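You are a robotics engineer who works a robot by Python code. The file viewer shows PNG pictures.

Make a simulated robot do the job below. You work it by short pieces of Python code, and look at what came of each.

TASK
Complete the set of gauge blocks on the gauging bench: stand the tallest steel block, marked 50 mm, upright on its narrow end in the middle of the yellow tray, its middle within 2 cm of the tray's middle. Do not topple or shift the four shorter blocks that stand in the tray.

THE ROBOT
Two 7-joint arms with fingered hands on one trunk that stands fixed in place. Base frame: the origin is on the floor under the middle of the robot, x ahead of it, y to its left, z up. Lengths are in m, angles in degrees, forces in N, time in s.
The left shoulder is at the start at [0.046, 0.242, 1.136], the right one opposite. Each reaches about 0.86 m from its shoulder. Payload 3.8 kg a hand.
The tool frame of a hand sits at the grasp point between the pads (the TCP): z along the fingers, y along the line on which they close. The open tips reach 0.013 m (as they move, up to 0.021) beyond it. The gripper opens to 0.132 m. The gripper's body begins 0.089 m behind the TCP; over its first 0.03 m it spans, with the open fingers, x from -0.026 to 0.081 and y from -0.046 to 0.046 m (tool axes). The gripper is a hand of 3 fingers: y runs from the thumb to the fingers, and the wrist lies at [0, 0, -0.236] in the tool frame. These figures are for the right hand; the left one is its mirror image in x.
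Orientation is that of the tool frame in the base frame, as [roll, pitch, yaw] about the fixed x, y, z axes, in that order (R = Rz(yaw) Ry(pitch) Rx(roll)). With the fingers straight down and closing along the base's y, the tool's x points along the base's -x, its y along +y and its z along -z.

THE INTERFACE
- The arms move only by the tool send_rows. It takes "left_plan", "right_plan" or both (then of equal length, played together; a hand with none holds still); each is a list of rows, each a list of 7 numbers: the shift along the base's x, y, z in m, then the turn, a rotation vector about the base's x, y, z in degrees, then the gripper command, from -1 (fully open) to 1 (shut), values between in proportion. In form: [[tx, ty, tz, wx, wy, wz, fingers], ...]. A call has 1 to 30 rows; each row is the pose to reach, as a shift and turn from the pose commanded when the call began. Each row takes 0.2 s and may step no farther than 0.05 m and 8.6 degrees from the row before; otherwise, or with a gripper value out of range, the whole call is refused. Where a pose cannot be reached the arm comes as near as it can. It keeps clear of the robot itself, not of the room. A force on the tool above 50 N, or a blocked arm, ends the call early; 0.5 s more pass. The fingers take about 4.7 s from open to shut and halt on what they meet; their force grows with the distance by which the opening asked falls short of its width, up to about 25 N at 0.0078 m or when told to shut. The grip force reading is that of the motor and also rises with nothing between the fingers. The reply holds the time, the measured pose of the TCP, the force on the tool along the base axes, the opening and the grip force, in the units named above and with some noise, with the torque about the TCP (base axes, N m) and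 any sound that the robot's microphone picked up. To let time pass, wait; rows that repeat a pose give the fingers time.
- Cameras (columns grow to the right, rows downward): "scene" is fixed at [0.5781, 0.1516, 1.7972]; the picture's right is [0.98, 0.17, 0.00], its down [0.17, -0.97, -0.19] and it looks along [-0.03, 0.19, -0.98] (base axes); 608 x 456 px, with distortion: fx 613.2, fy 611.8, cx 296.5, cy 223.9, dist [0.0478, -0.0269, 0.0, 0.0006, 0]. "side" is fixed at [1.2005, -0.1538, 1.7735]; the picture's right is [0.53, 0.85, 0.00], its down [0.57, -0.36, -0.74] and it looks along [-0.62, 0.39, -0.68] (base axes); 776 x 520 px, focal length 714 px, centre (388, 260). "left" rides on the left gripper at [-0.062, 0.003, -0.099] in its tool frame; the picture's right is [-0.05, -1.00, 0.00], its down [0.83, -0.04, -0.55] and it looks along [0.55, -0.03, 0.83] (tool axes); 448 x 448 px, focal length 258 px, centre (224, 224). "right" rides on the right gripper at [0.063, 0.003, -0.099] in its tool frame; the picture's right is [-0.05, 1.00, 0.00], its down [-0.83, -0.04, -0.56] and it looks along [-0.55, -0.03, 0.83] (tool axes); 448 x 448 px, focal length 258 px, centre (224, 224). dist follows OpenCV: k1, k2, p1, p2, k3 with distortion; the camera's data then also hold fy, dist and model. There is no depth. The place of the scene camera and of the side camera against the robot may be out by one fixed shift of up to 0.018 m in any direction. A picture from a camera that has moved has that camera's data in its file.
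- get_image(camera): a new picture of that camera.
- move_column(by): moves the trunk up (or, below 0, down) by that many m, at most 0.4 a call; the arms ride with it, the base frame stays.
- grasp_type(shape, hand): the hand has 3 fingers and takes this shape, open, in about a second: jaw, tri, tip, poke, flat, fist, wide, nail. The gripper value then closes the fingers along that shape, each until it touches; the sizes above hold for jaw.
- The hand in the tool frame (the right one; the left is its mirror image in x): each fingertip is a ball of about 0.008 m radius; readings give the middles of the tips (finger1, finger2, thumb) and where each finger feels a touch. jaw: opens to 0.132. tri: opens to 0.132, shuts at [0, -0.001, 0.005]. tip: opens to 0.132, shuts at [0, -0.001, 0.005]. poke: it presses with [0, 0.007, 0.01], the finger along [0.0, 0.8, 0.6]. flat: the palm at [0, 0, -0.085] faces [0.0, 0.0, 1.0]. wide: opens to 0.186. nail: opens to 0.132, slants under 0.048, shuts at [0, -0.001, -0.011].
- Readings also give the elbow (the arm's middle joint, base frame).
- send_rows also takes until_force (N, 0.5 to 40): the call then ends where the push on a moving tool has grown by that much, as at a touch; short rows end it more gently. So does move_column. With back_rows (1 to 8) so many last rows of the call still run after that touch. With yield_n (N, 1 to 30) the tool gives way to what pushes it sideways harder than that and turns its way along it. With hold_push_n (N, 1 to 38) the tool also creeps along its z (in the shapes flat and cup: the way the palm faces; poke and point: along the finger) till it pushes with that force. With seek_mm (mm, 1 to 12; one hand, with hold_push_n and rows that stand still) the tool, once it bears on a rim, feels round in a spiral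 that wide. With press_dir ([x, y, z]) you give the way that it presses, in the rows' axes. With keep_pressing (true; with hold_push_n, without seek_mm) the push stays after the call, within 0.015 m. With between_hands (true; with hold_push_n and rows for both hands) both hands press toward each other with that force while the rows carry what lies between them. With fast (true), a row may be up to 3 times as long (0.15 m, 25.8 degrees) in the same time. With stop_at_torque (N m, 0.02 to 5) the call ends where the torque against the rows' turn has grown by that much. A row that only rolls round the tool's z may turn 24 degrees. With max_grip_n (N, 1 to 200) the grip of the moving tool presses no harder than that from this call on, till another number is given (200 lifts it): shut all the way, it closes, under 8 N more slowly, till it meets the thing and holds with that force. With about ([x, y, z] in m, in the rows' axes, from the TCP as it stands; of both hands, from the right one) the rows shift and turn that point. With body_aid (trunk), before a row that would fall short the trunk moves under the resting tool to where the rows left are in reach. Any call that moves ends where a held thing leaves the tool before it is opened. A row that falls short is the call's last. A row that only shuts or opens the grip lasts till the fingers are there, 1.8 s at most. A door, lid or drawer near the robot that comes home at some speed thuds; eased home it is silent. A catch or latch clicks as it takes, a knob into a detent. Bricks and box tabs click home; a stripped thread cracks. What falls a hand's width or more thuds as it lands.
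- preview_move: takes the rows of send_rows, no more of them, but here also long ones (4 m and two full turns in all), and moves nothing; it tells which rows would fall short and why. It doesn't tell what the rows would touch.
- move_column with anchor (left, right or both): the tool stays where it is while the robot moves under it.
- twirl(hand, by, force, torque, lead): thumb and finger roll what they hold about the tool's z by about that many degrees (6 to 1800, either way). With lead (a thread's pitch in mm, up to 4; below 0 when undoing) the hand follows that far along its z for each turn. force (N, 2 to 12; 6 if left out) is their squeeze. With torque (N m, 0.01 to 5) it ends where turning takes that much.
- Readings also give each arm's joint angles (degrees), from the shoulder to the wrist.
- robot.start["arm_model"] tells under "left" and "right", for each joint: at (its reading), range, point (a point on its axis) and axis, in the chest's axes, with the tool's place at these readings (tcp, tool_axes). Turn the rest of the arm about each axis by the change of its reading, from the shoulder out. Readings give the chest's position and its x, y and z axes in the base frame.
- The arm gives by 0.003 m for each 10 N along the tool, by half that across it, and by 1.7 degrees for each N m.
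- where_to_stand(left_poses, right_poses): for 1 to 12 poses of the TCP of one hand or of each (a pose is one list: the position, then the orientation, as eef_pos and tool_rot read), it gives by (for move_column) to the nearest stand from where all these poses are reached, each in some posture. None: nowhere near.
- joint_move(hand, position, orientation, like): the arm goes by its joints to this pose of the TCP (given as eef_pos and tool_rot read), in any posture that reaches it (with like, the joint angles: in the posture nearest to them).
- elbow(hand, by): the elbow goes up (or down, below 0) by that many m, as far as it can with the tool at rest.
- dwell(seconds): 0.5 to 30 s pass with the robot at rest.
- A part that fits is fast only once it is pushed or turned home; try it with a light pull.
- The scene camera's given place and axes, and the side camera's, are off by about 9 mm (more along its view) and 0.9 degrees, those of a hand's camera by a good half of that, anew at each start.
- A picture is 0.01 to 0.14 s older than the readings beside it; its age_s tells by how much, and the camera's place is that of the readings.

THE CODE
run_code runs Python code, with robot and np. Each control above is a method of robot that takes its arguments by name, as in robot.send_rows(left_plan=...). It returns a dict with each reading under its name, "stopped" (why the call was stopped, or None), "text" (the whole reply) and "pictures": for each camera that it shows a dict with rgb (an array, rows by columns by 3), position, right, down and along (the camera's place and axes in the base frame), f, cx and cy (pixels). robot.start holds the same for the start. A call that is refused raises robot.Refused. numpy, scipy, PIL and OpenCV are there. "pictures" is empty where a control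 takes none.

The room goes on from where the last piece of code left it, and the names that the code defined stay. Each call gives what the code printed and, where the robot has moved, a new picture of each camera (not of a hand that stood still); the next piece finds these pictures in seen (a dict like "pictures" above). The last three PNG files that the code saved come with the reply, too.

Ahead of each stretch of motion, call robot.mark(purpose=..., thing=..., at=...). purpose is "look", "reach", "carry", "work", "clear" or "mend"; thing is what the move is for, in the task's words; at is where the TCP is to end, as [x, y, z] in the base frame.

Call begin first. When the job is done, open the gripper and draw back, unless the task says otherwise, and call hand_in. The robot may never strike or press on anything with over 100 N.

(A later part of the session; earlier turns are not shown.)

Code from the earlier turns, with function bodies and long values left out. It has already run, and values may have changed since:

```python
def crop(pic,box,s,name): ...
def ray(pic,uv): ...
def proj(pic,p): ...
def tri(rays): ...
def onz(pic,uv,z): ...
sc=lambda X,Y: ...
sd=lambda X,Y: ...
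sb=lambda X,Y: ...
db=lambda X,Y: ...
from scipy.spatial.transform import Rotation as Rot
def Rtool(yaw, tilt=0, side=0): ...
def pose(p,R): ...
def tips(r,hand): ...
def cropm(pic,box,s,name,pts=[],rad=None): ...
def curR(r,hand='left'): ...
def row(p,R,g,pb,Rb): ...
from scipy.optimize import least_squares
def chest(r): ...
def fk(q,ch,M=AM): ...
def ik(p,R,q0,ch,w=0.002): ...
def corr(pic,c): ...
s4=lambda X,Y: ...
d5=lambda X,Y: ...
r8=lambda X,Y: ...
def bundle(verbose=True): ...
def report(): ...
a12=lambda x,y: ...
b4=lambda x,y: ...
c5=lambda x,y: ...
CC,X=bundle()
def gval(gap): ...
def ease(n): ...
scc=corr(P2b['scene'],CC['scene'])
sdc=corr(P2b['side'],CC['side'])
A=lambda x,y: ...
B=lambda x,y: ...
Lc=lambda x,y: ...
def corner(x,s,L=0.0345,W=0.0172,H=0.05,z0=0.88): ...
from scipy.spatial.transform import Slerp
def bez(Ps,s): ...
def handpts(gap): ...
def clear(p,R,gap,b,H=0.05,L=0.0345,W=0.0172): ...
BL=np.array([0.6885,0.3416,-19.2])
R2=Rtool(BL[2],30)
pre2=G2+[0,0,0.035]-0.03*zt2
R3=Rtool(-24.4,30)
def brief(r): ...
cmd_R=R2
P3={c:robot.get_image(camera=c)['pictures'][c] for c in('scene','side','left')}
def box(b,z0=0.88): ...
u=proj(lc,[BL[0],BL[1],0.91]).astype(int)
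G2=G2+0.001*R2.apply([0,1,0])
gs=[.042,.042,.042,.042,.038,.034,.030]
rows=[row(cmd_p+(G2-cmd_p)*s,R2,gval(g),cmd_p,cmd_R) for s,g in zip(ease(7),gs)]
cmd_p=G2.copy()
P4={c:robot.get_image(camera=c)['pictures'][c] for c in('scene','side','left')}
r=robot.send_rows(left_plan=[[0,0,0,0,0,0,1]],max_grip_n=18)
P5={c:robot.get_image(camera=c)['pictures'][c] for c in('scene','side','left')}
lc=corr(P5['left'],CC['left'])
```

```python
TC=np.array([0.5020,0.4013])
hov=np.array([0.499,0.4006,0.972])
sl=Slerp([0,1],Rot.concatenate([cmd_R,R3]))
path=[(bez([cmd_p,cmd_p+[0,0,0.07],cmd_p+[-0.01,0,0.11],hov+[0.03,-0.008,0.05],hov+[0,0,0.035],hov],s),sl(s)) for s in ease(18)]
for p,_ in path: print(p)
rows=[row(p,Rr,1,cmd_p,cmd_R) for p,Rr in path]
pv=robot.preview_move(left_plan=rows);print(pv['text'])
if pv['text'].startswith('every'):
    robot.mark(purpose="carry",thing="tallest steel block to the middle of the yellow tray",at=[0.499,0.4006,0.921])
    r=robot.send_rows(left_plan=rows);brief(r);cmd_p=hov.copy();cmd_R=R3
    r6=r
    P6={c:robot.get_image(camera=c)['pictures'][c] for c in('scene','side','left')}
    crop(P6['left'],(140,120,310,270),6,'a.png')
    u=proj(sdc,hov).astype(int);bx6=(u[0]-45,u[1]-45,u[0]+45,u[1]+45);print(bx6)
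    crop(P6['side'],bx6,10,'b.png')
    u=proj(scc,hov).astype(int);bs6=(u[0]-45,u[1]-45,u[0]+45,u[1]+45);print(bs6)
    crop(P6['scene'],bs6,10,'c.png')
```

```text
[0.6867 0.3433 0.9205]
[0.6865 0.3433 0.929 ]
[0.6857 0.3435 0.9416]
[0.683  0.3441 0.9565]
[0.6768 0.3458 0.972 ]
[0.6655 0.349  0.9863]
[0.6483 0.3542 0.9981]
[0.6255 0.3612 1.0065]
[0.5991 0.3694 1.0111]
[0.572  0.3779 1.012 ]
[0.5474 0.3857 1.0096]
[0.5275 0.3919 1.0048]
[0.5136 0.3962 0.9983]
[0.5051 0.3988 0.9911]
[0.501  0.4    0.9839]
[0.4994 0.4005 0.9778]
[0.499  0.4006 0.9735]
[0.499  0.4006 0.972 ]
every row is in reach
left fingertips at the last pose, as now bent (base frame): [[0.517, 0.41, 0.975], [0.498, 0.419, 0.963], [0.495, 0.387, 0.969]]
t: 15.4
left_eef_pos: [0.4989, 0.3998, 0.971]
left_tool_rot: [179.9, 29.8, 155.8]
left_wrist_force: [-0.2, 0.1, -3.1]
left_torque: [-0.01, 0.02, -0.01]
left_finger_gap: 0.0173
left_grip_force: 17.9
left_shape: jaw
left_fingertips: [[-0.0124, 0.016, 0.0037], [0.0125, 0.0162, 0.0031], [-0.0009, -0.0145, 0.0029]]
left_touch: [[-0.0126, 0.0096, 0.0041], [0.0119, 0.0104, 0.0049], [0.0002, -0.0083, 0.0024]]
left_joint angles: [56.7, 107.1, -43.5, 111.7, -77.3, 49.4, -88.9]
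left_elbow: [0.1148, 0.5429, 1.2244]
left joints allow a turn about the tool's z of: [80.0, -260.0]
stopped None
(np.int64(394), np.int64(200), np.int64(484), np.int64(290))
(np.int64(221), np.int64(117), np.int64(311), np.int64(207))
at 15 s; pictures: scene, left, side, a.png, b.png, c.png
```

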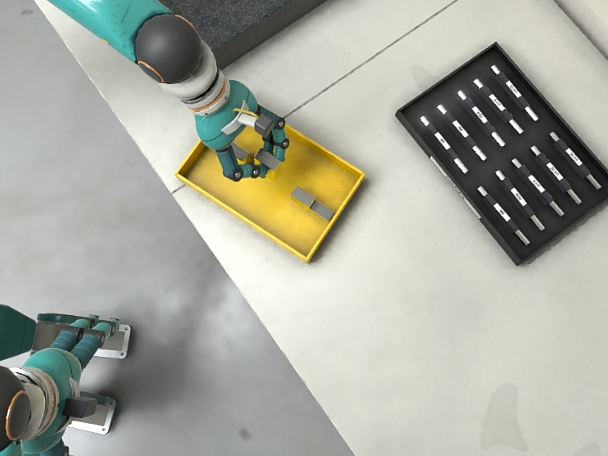

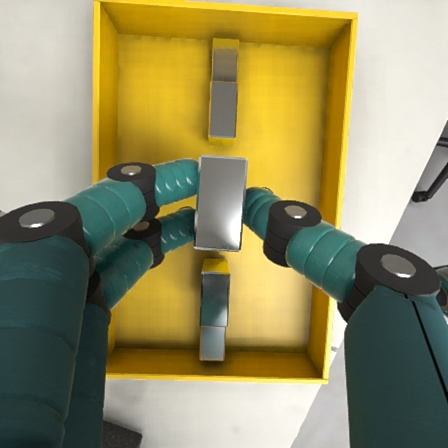

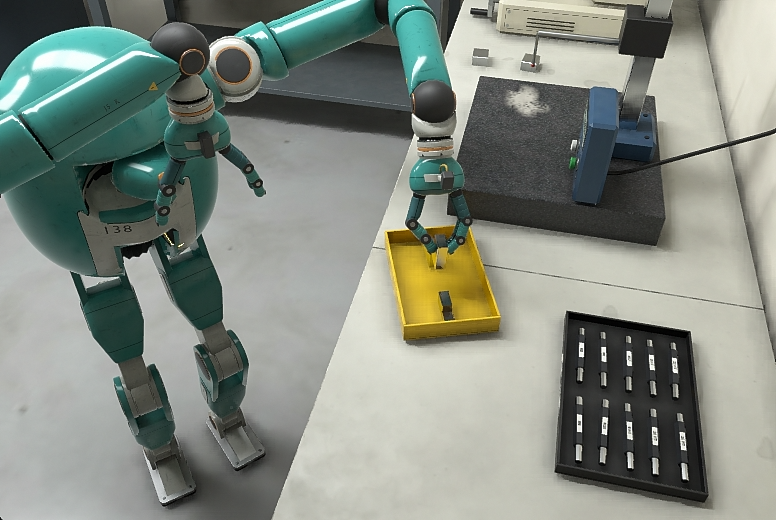

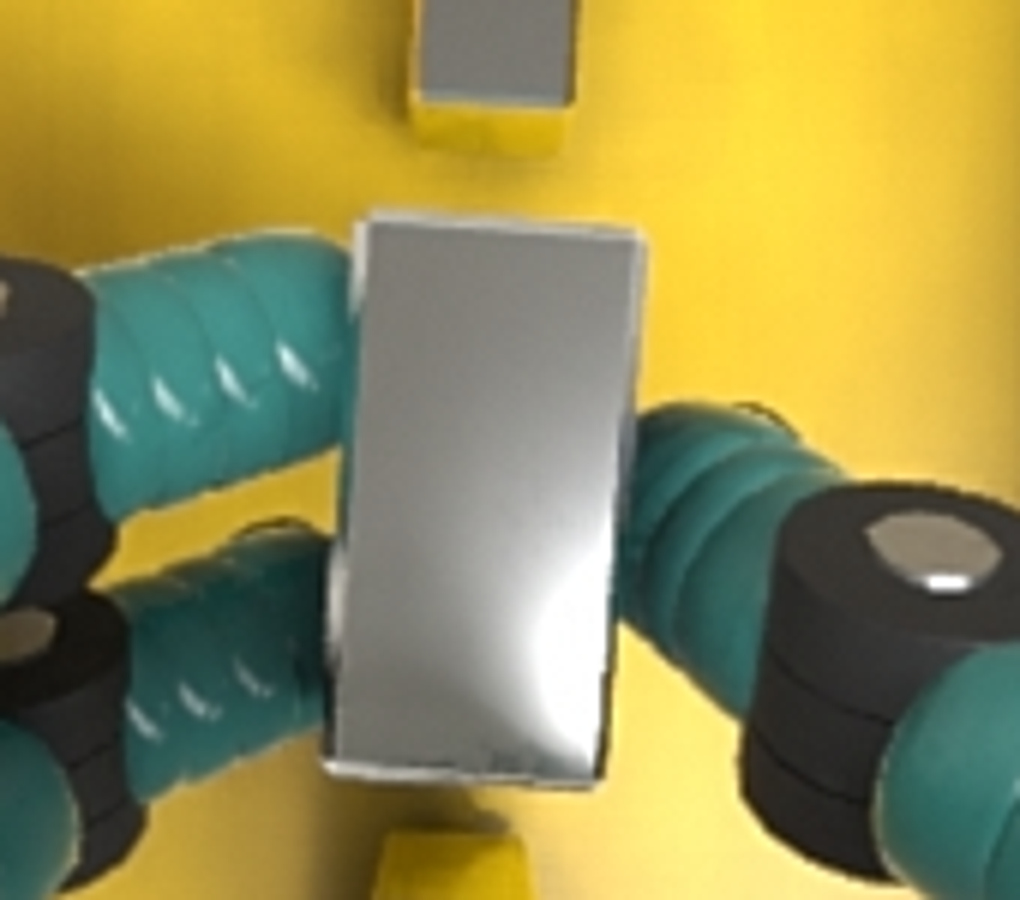

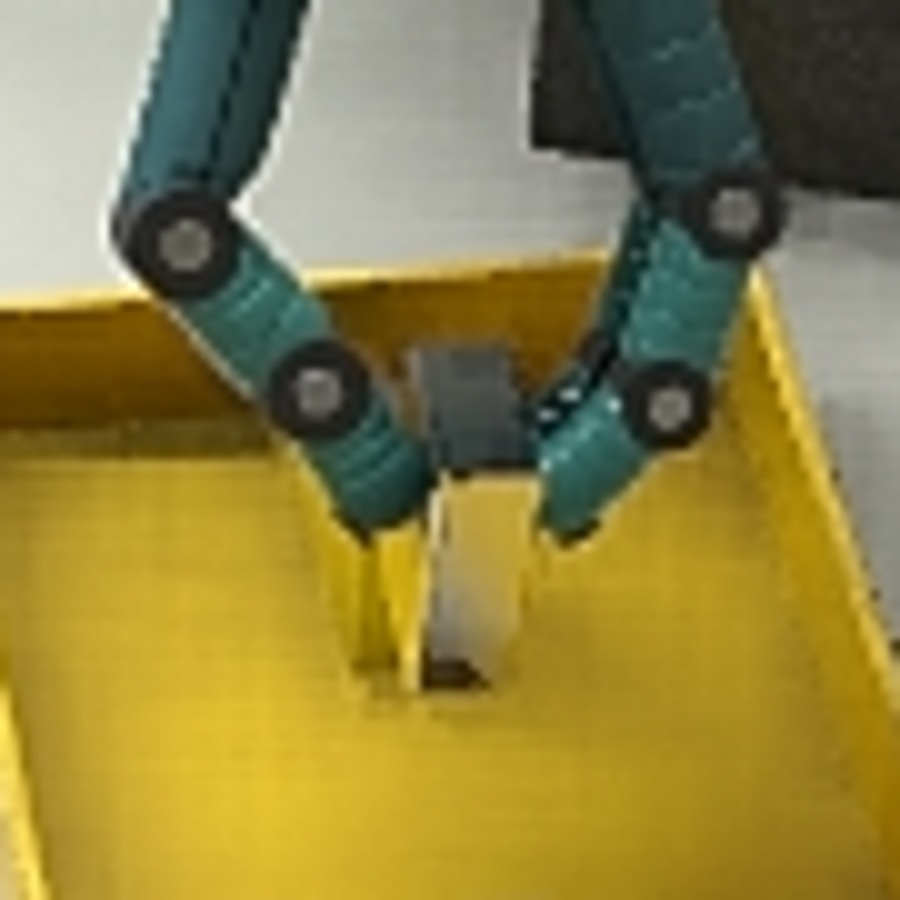

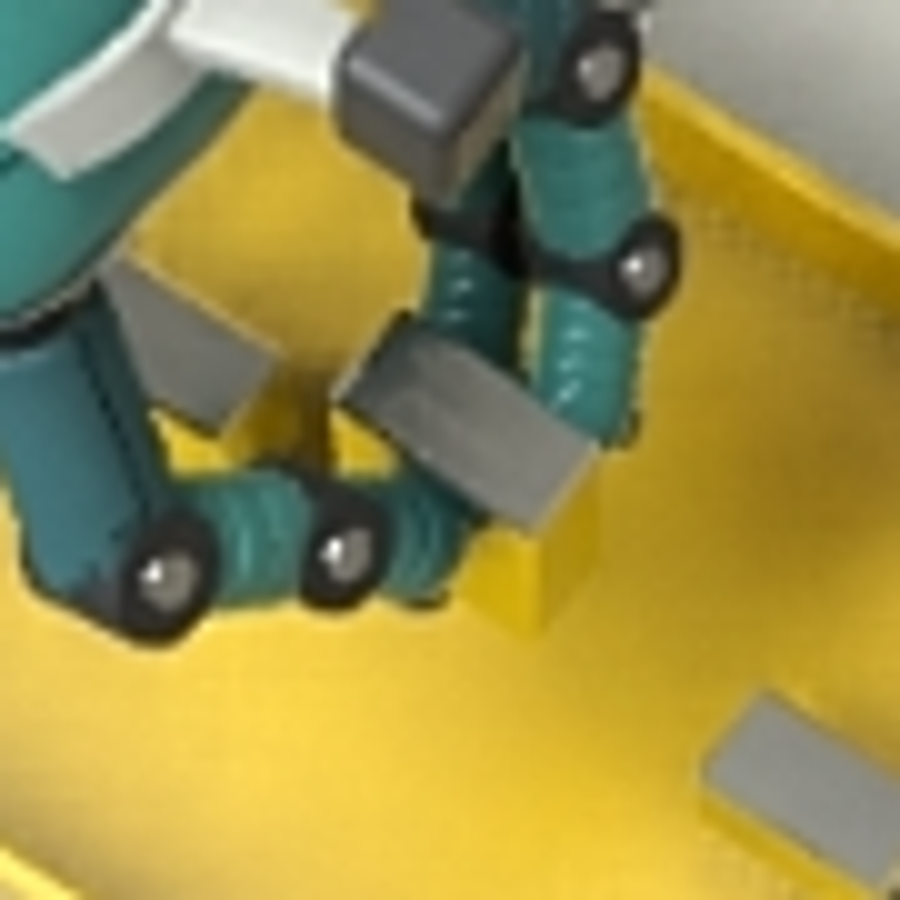

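```python
lc=corr(P6['left'],CC['left'])
La=lambda x,y:(140+x/6,120+y/6);Sd=lambda x,y:(394+x/10,200+y/10);Sc=lambda x,y:(221+x/10,117+y/10)
ob=[(lc,(1,1,1),La(357,207)),(lc,(1,-1,1),La(650,226)),(lc,(-1,-1,1),La(607,790)),(lc,(-1,1,1),La(322,777)),
(sdc,(1,-1,1),Sd(437,477)),(sdc,(1,1,1),Sd(540,474)),(sdc,(-1,-1,1),Sd(410,347)),(sdc,(-1,1,1),Sd(513,342)),(sdc,(1,-1,0),Sd(412,693)),(sdc,(1,1,0),Sd(513,688)),
(scc,(-1,-1,1),Sc(335,402)),(scc,(1,-1,1),Sc(533,535)),(scc,(1,1,1),Sc(600,445)),(scc,(-1,1,1),Sc(398,308)),(scc,(1,-1,0),Sc(538,640))]
def c6(x,s): return x[:3]+(Rot.from_euler('ZYX',x[3:6],degrees=True)).apply([s[0]*0.0172,s[1]*0.0086,(s[2]-0.5)*0.05])
s=least_squares(lambda x:np.concatenate([(proj(c,c6(x,s_)+(x[6:9] if c is lc else 0))-uv) for c,s_,uv in ob]+[x[6:9]/0.002]),[0.5,0.4,0.96,-24,0,0,0,0,0]);print(s.x,s.fun.round(1))
cs=[onz(lc,u,0.9137) for u in [(93.5,-0.5),(357.5,13),(328,383.5)]];print(cs,(cs[0]+cs[2])/2)
cropm(lc,(70,0,380,400),3,'a.png',[X[k] for k in X])
```

```text
[  0.501    0.4009   0.9589 -25.7302   0.5654  -1.7423   0.0009   0.0011   0.0011] [ 0.5 -0.1 -0.6 -0.  -0.3  0.6  0.5 -0.4  0.4  0.1  0.3 -0.1 -0.2 -0.5 -0.5 -0.5  0.4  0.2  0.2  0.2 -0.3  0.1 -0.1  0.3  0.3 -0.3  0.5 -0.  -0.2  0.3  0.4
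  0.5  0.5]
[array([0.6424, 0.4266, 0.9137]), array([0.579 , 0.2803, 0.9137]), array([0.361 , 0.3791, 0.9137])] [0.5017 0.4028 0.9137]
at 15 s; pictures: a.png
```

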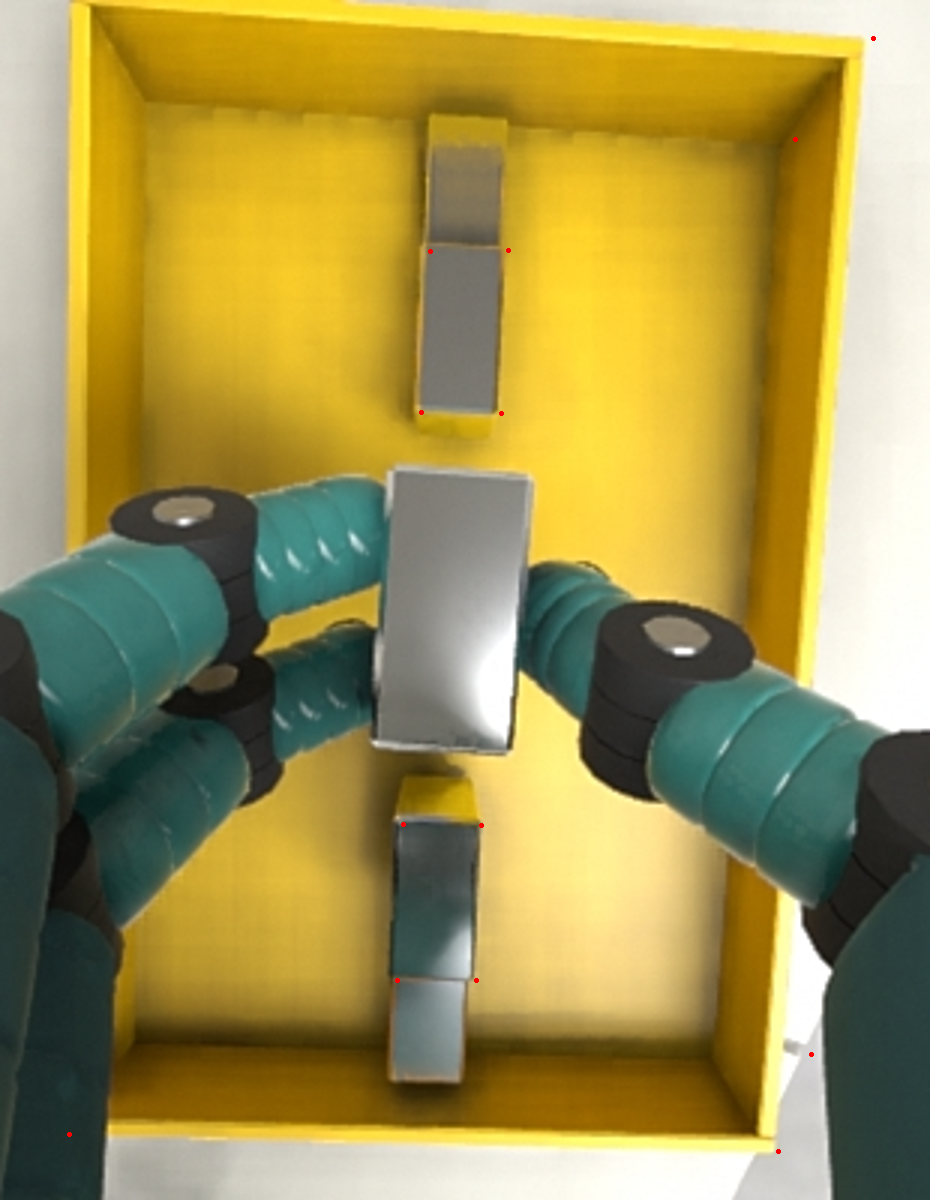

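```python
ax=Rot.from_euler('z',-24.4,degrees=True).apply([1,0,0])
R4=Rot.from_rotvec(ax*1.3,degrees=True)*Rot.from_euler('z',0.8,degrees=True)*R3
low=cmd_p+[0.001,0.0003,-0.043]
sl=Slerp([0,1],Rot.concatenate([cmd_R,R4]))
rows=[row(cmd_p+(low-cmd_p)*s,sl(s),1,cmd_p,cmd_R) for s in ease(7)]
r=robot.send_rows(left_plan=rows);brief(r);cmd_p=low.copy();cmd_R=R4
if not r['stopped'] and r['left_wrist_force'][2]<0:
    r=robot.send_rows(left_plan=[[0,0,-0.0012*i,0,0,0,1] for i in range(1,12)],until_force=2.5);brief(r)
r7=r
P7={c:robot.get_image(camera=c)['pictures'][c] for c in('scene','side','left')}
crop(P7['left'],(140,120,310,270),6,'a.png')
crop(P7['side'],(394,220,484,310),10,'b.png')
```

```text
t: 17.1
left_eef_pos: [0.5001, 0.4018, 0.9299]
left_tool_rot: [178.5, 30.0, 155.5]
left_wrist_force: [0.0, -0.1, -2.7]
left_torque: [-0.01, 0.01, 0.01]
left_finger_gap: 0.0164
left_grip_force: 18.3
left_shape: jaw
left_fingertips: [[-0.0122, 0.0149, 0.0038], [0.0116, 0.0147, 0.0038], [-0.0009, -0.0145, 0.0029]]
left_touch: [[-0.0107, 0.0099, 0.0036], [0.0124, 0.0098, 0.0041], [0.0003, -0.0077, 0.0043]]
left_joint angles: [53.3, 104.7, -45.8, 112.9, -84.9, 44.2, -85.0]
left_elbow: [0.1181, 0.5489, 1.2135]
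left joints allow a turn about the tool's z of: [80.0, -250.0]
stopped None
t: 19.3
left_eef_pos: [0.499, 0.4009, 0.9214]
left_tool_rot: [178.5, 30.0, 155.5]
left_wrist_force: [0.7, -0.1, -2.4]
left_torque: [0.0, 0.01, 0.03]
left_finger_gap: 0.0164
left_grip_force: 18.4
left_shape: jaw
left_fingertips: [[-0.0122, 0.0149, 0.0038], [0.0116, 0.0147, 0.0038], [-0.0009, -0.0145, 0.0029]]
left_touch: [[-0.0109, 0.0096, 0.0045], [0.0123, 0.0101, 0.0043], [0.0003, -0.0085, 0.004]]
left_joint angles: [52.6, 104.0, -46.2, 112.8, -86.2, 43.4, -84.4]
left_elbow: [0.1213, 0.5467, 1.2082]
left joints allow a turn about the tool's z of: [80.0, -250.0]
stopped in row 9 (left hand): the force on the tool changed by as much as was asked; the commanded pose now lies on the row's line, as far along as the tool got
stopped stopped in row 9 (left hand): the force on the tool changed by as much as was asked; the commanded pose now lies on the row's line, as far along as the tool got
at 19 s; pictures: scene, left, side, a.png, b.png
```

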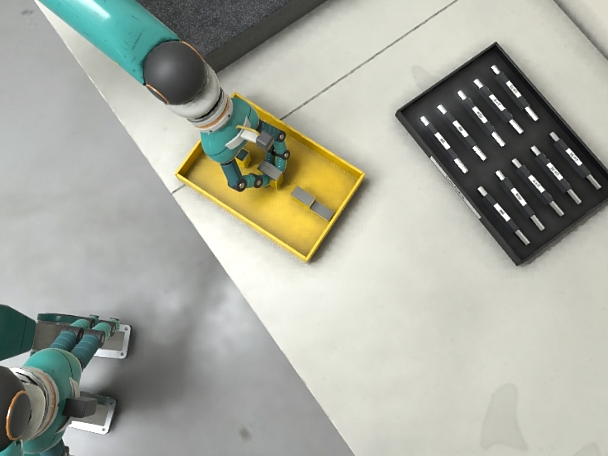

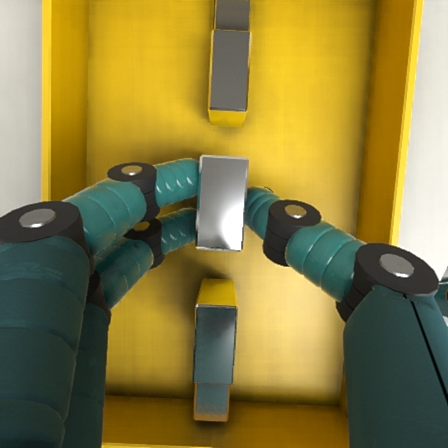

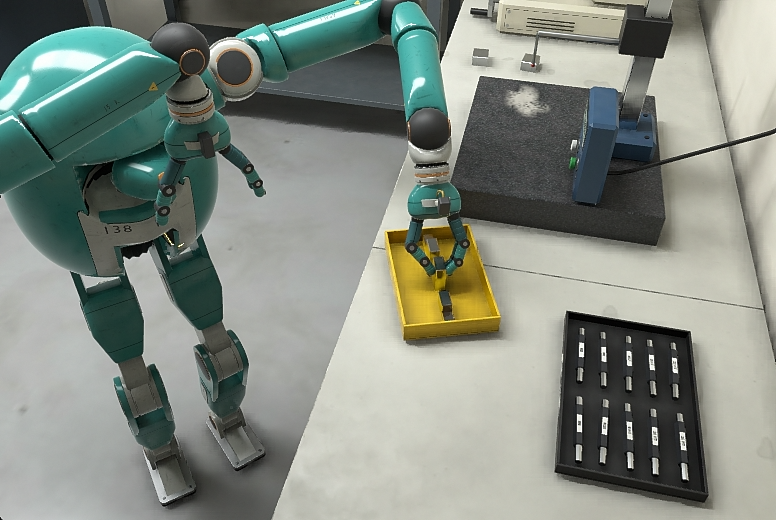

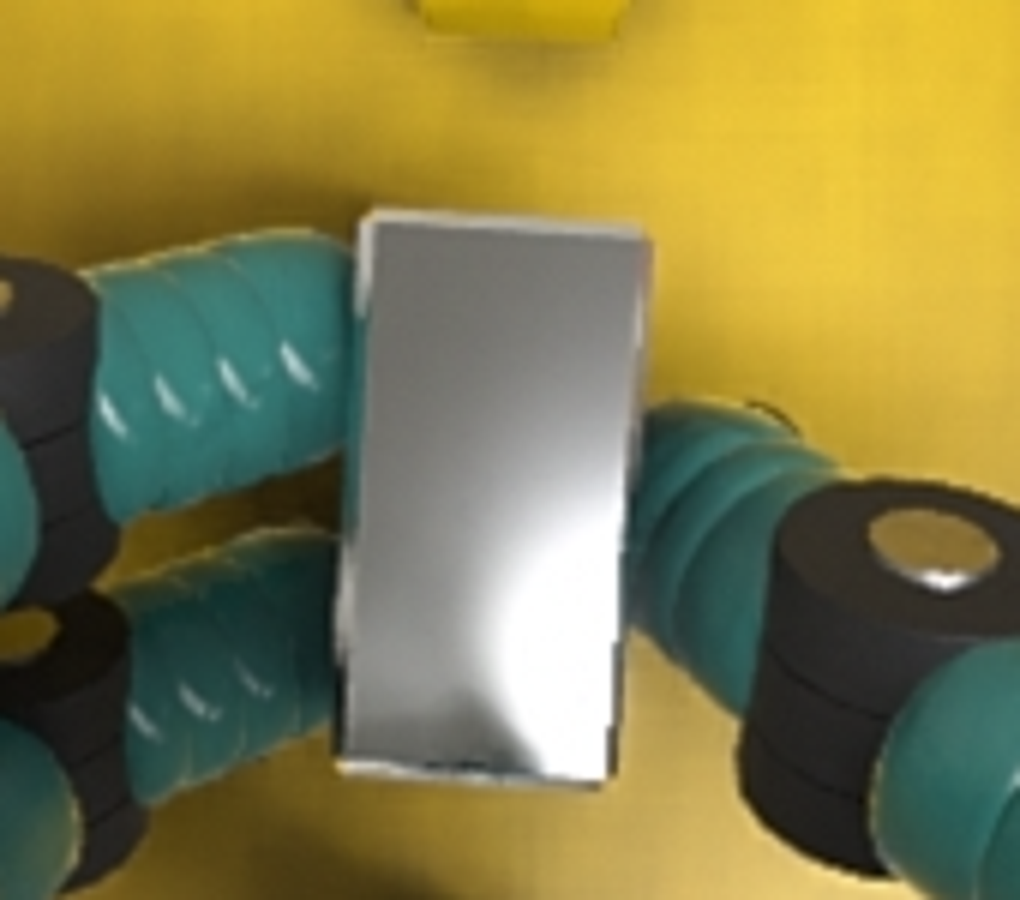

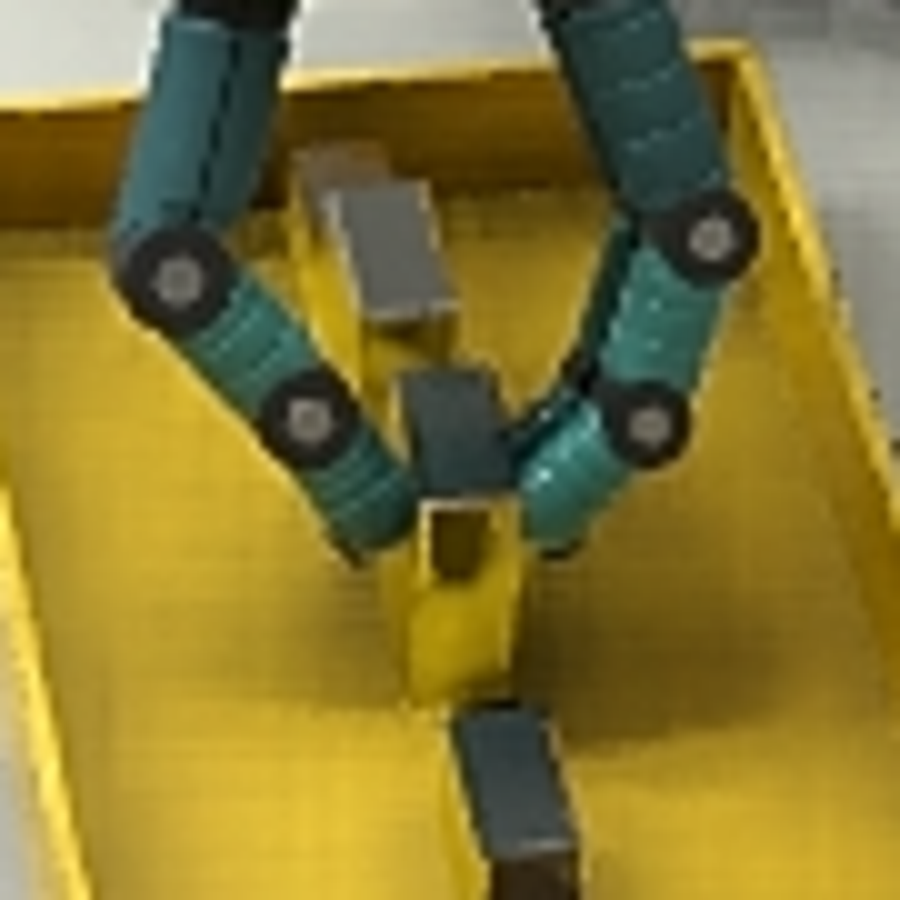

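```python
r=robot.send_rows(left_plan=[[0,0,-0.0009,0,0,0,1]]);brief(r)
if r['left_wrist_force'][2]>-1.3:
    robot.mark(purpose="clear",thing="tallest steel block in the yellow tray",at=[0.45,0.42,1.07])
    r=robot.send_rows(left_plan=[[0,0,0,0,0,0,gval(0.05)]]);brief(r)
P8={c:robot.get_image(camera=c)['pictures'][c] for c in('scene','side','left')}
crop(P8['side'],(394,220,484,310),10,'b.png')
```

```text
t: 19.6
left_eef_pos: [0.4994, 0.4008, 0.9213]
left_tool_rot: [178.4, 30.1, 155.5]
left_wrist_force: [0.2, 0.6, -0.3]
left_torque: [0.02, 0.01, 0.0]
left_finger_gap: 0.0164
left_grip_force: 18.1
left_shape: jaw
left_fingertips: [[-0.0122, 0.0149, 0.0038], [0.0116, 0.0147, 0.0038], [-0.0009, -0.0145, 0.0029]]
left_touch: [[-0.0111, 0.0103, 0.004], [0.0121, 0.0101, 0.0044], [0.0005, -0.0082, 0.0038]]
left_joint angles: [52.6, 104.0, -46.2, 112.8, -86.2, 43.3, -84.4]
left_elbow: [0.1231, 0.5505, 1.2071]
left joints allow a turn about the tool's z of: [80.0, -250.0]
stopped None
t: 21.0
left_eef_pos: [0.5004, 0.4005, 0.922]
left_tool_rot: [178.6, 30.1, 155.5]
left_wrist_force: [0.3, 0.5, -0.3]
left_mean force: [-0.31, 0.09, 0.04]
left_torque: [0.02, 0.04, 0.0]
left_finger_gap: 0.0503
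left_grip_force: 0.0
left_shape: jaw
left_fingertips: [[-0.0122, 0.0325, 0.005], [0.0124, 0.0324, 0.0049], [0.0006, -0.0338, 0.0042]]
left_joint angles: [52.5, 103.8, -46.2, 112.8, -86.4, 43.3, -84.4]
left_elbow: [0.1231, 0.5505, 1.2071]
left joints allow a turn about the tool's z of: [80.0, -250.0]
stopped None
at 21 s; pictures: scene, left, side, b.png
```

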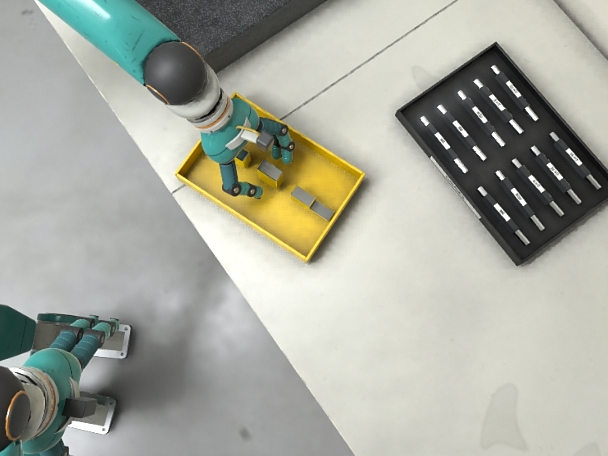

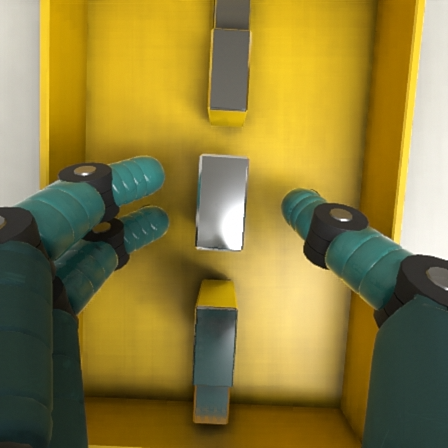

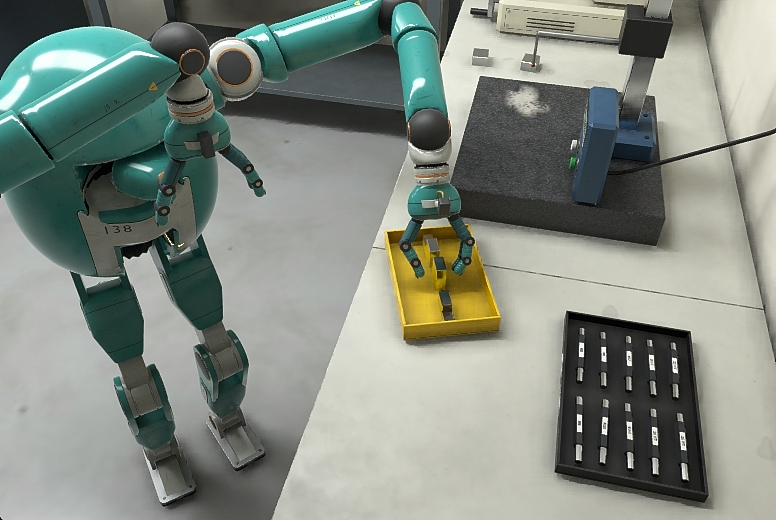

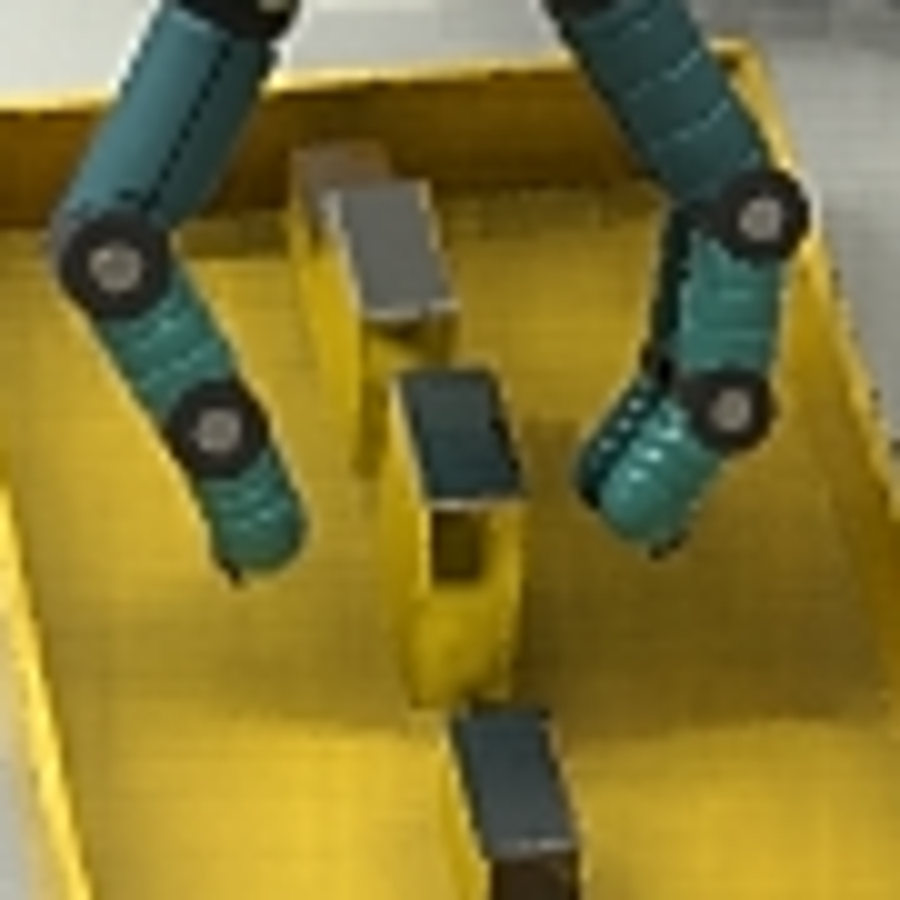

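```python
d=np.array([-0.05,0.02,0.15])
rows=[[float(x) for x in bez([[0,0,0],[0,0,0.08],d],s)]+[0,0,0,gval(0.05) if i<2 else -1] for i,s in enumerate(ease(14))]
pv=robot.preview_move(left_plan=rows);print(pv['text'])
if pv['text'].startswith('every'):
    r=robot.send_rows(left_plan=rows);brief(r)
P9={c:robot.get_image(camera=c)['pictures'][c] for c in('scene','side','left')}
bb=box([TC[0],TC[1],-24.4],z0=0.884)
cropm(corr(P9['scene'],CC['scene']),(160,80,380,280),5,'a.png',[X[k] for k in X]+bb)
cropm(corr(P9['side'],CC['side']),(370,210,520,350),7,'b.png',[X[k] for k in X]+bb)
```

```text
every row is in reach
left fingertips at the last pose, as now bent (base frame): [[0.475, 0.446, 1.073], [0.456, 0.454, 1.061], [0.438, 0.389, 1.066]]
t: 24.3
left_eef_pos: [0.4497, 0.4199, 1.07]
left_tool_rot: [178.4, 30.0, 155.5]
left_wrist_force: [-0.8, 0.6, 0.0]
left_torque: [0.04, -0.02, -0.01]
left_finger_gap: 0.1319
left_grip_force: 0.0
left_shape: jaw
left_fingertips: [[-0.012, 0.0742, 0.006], [0.0119, 0.074, 0.0044], [-0.0002, -0.0747, 0.0037]]
left_joint angles: [60.6, 124.2, -41.4, 114.3, -58.6, 53.2, -98.8]
left_elbow: [0.0481, 0.5233, 1.2951]
left joints allow a turn about the tool's z of: [70.0, -300.0]
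stopped None
at 24 s; pictures: scene, left, side, a.png, b.png
```

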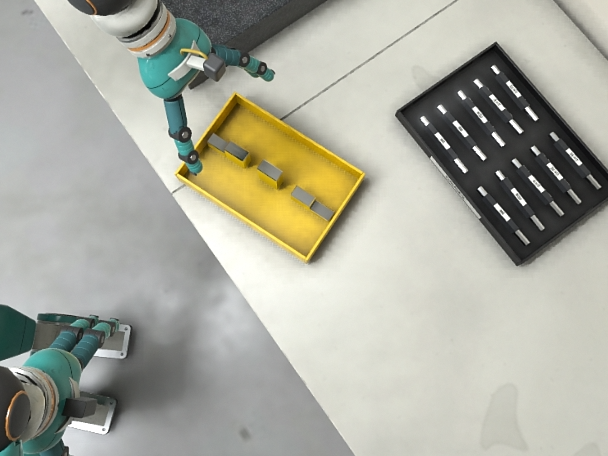

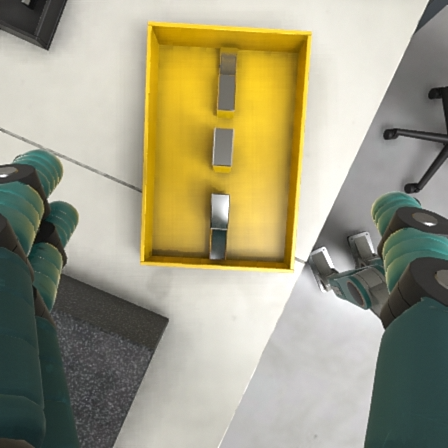

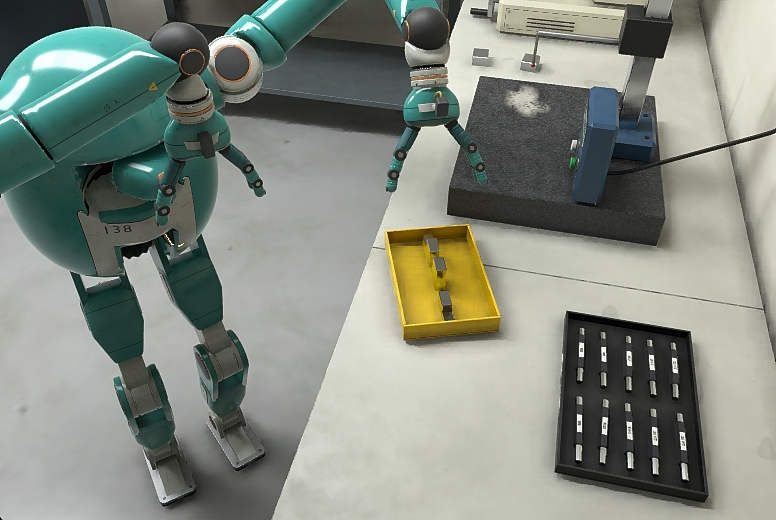

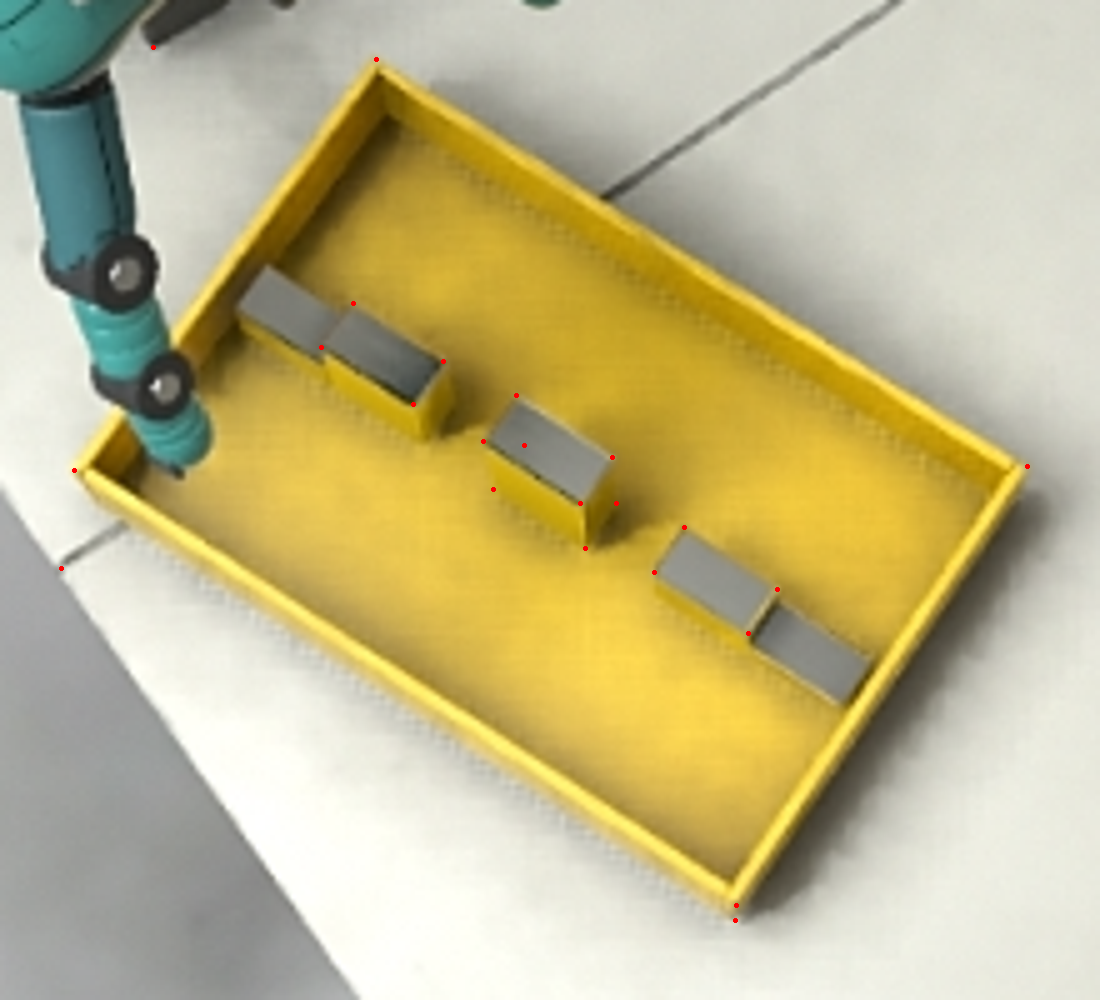

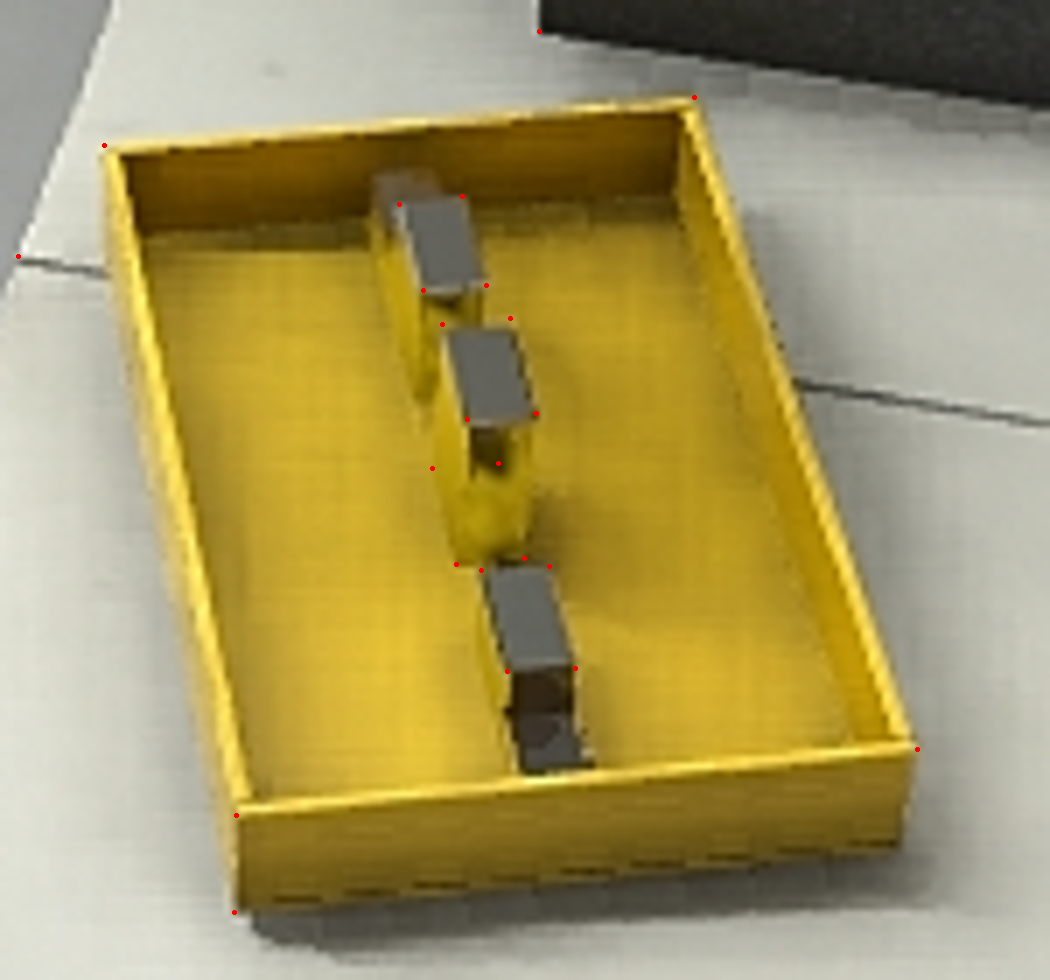

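Request:
hand_in()

```text
Handed in.
```

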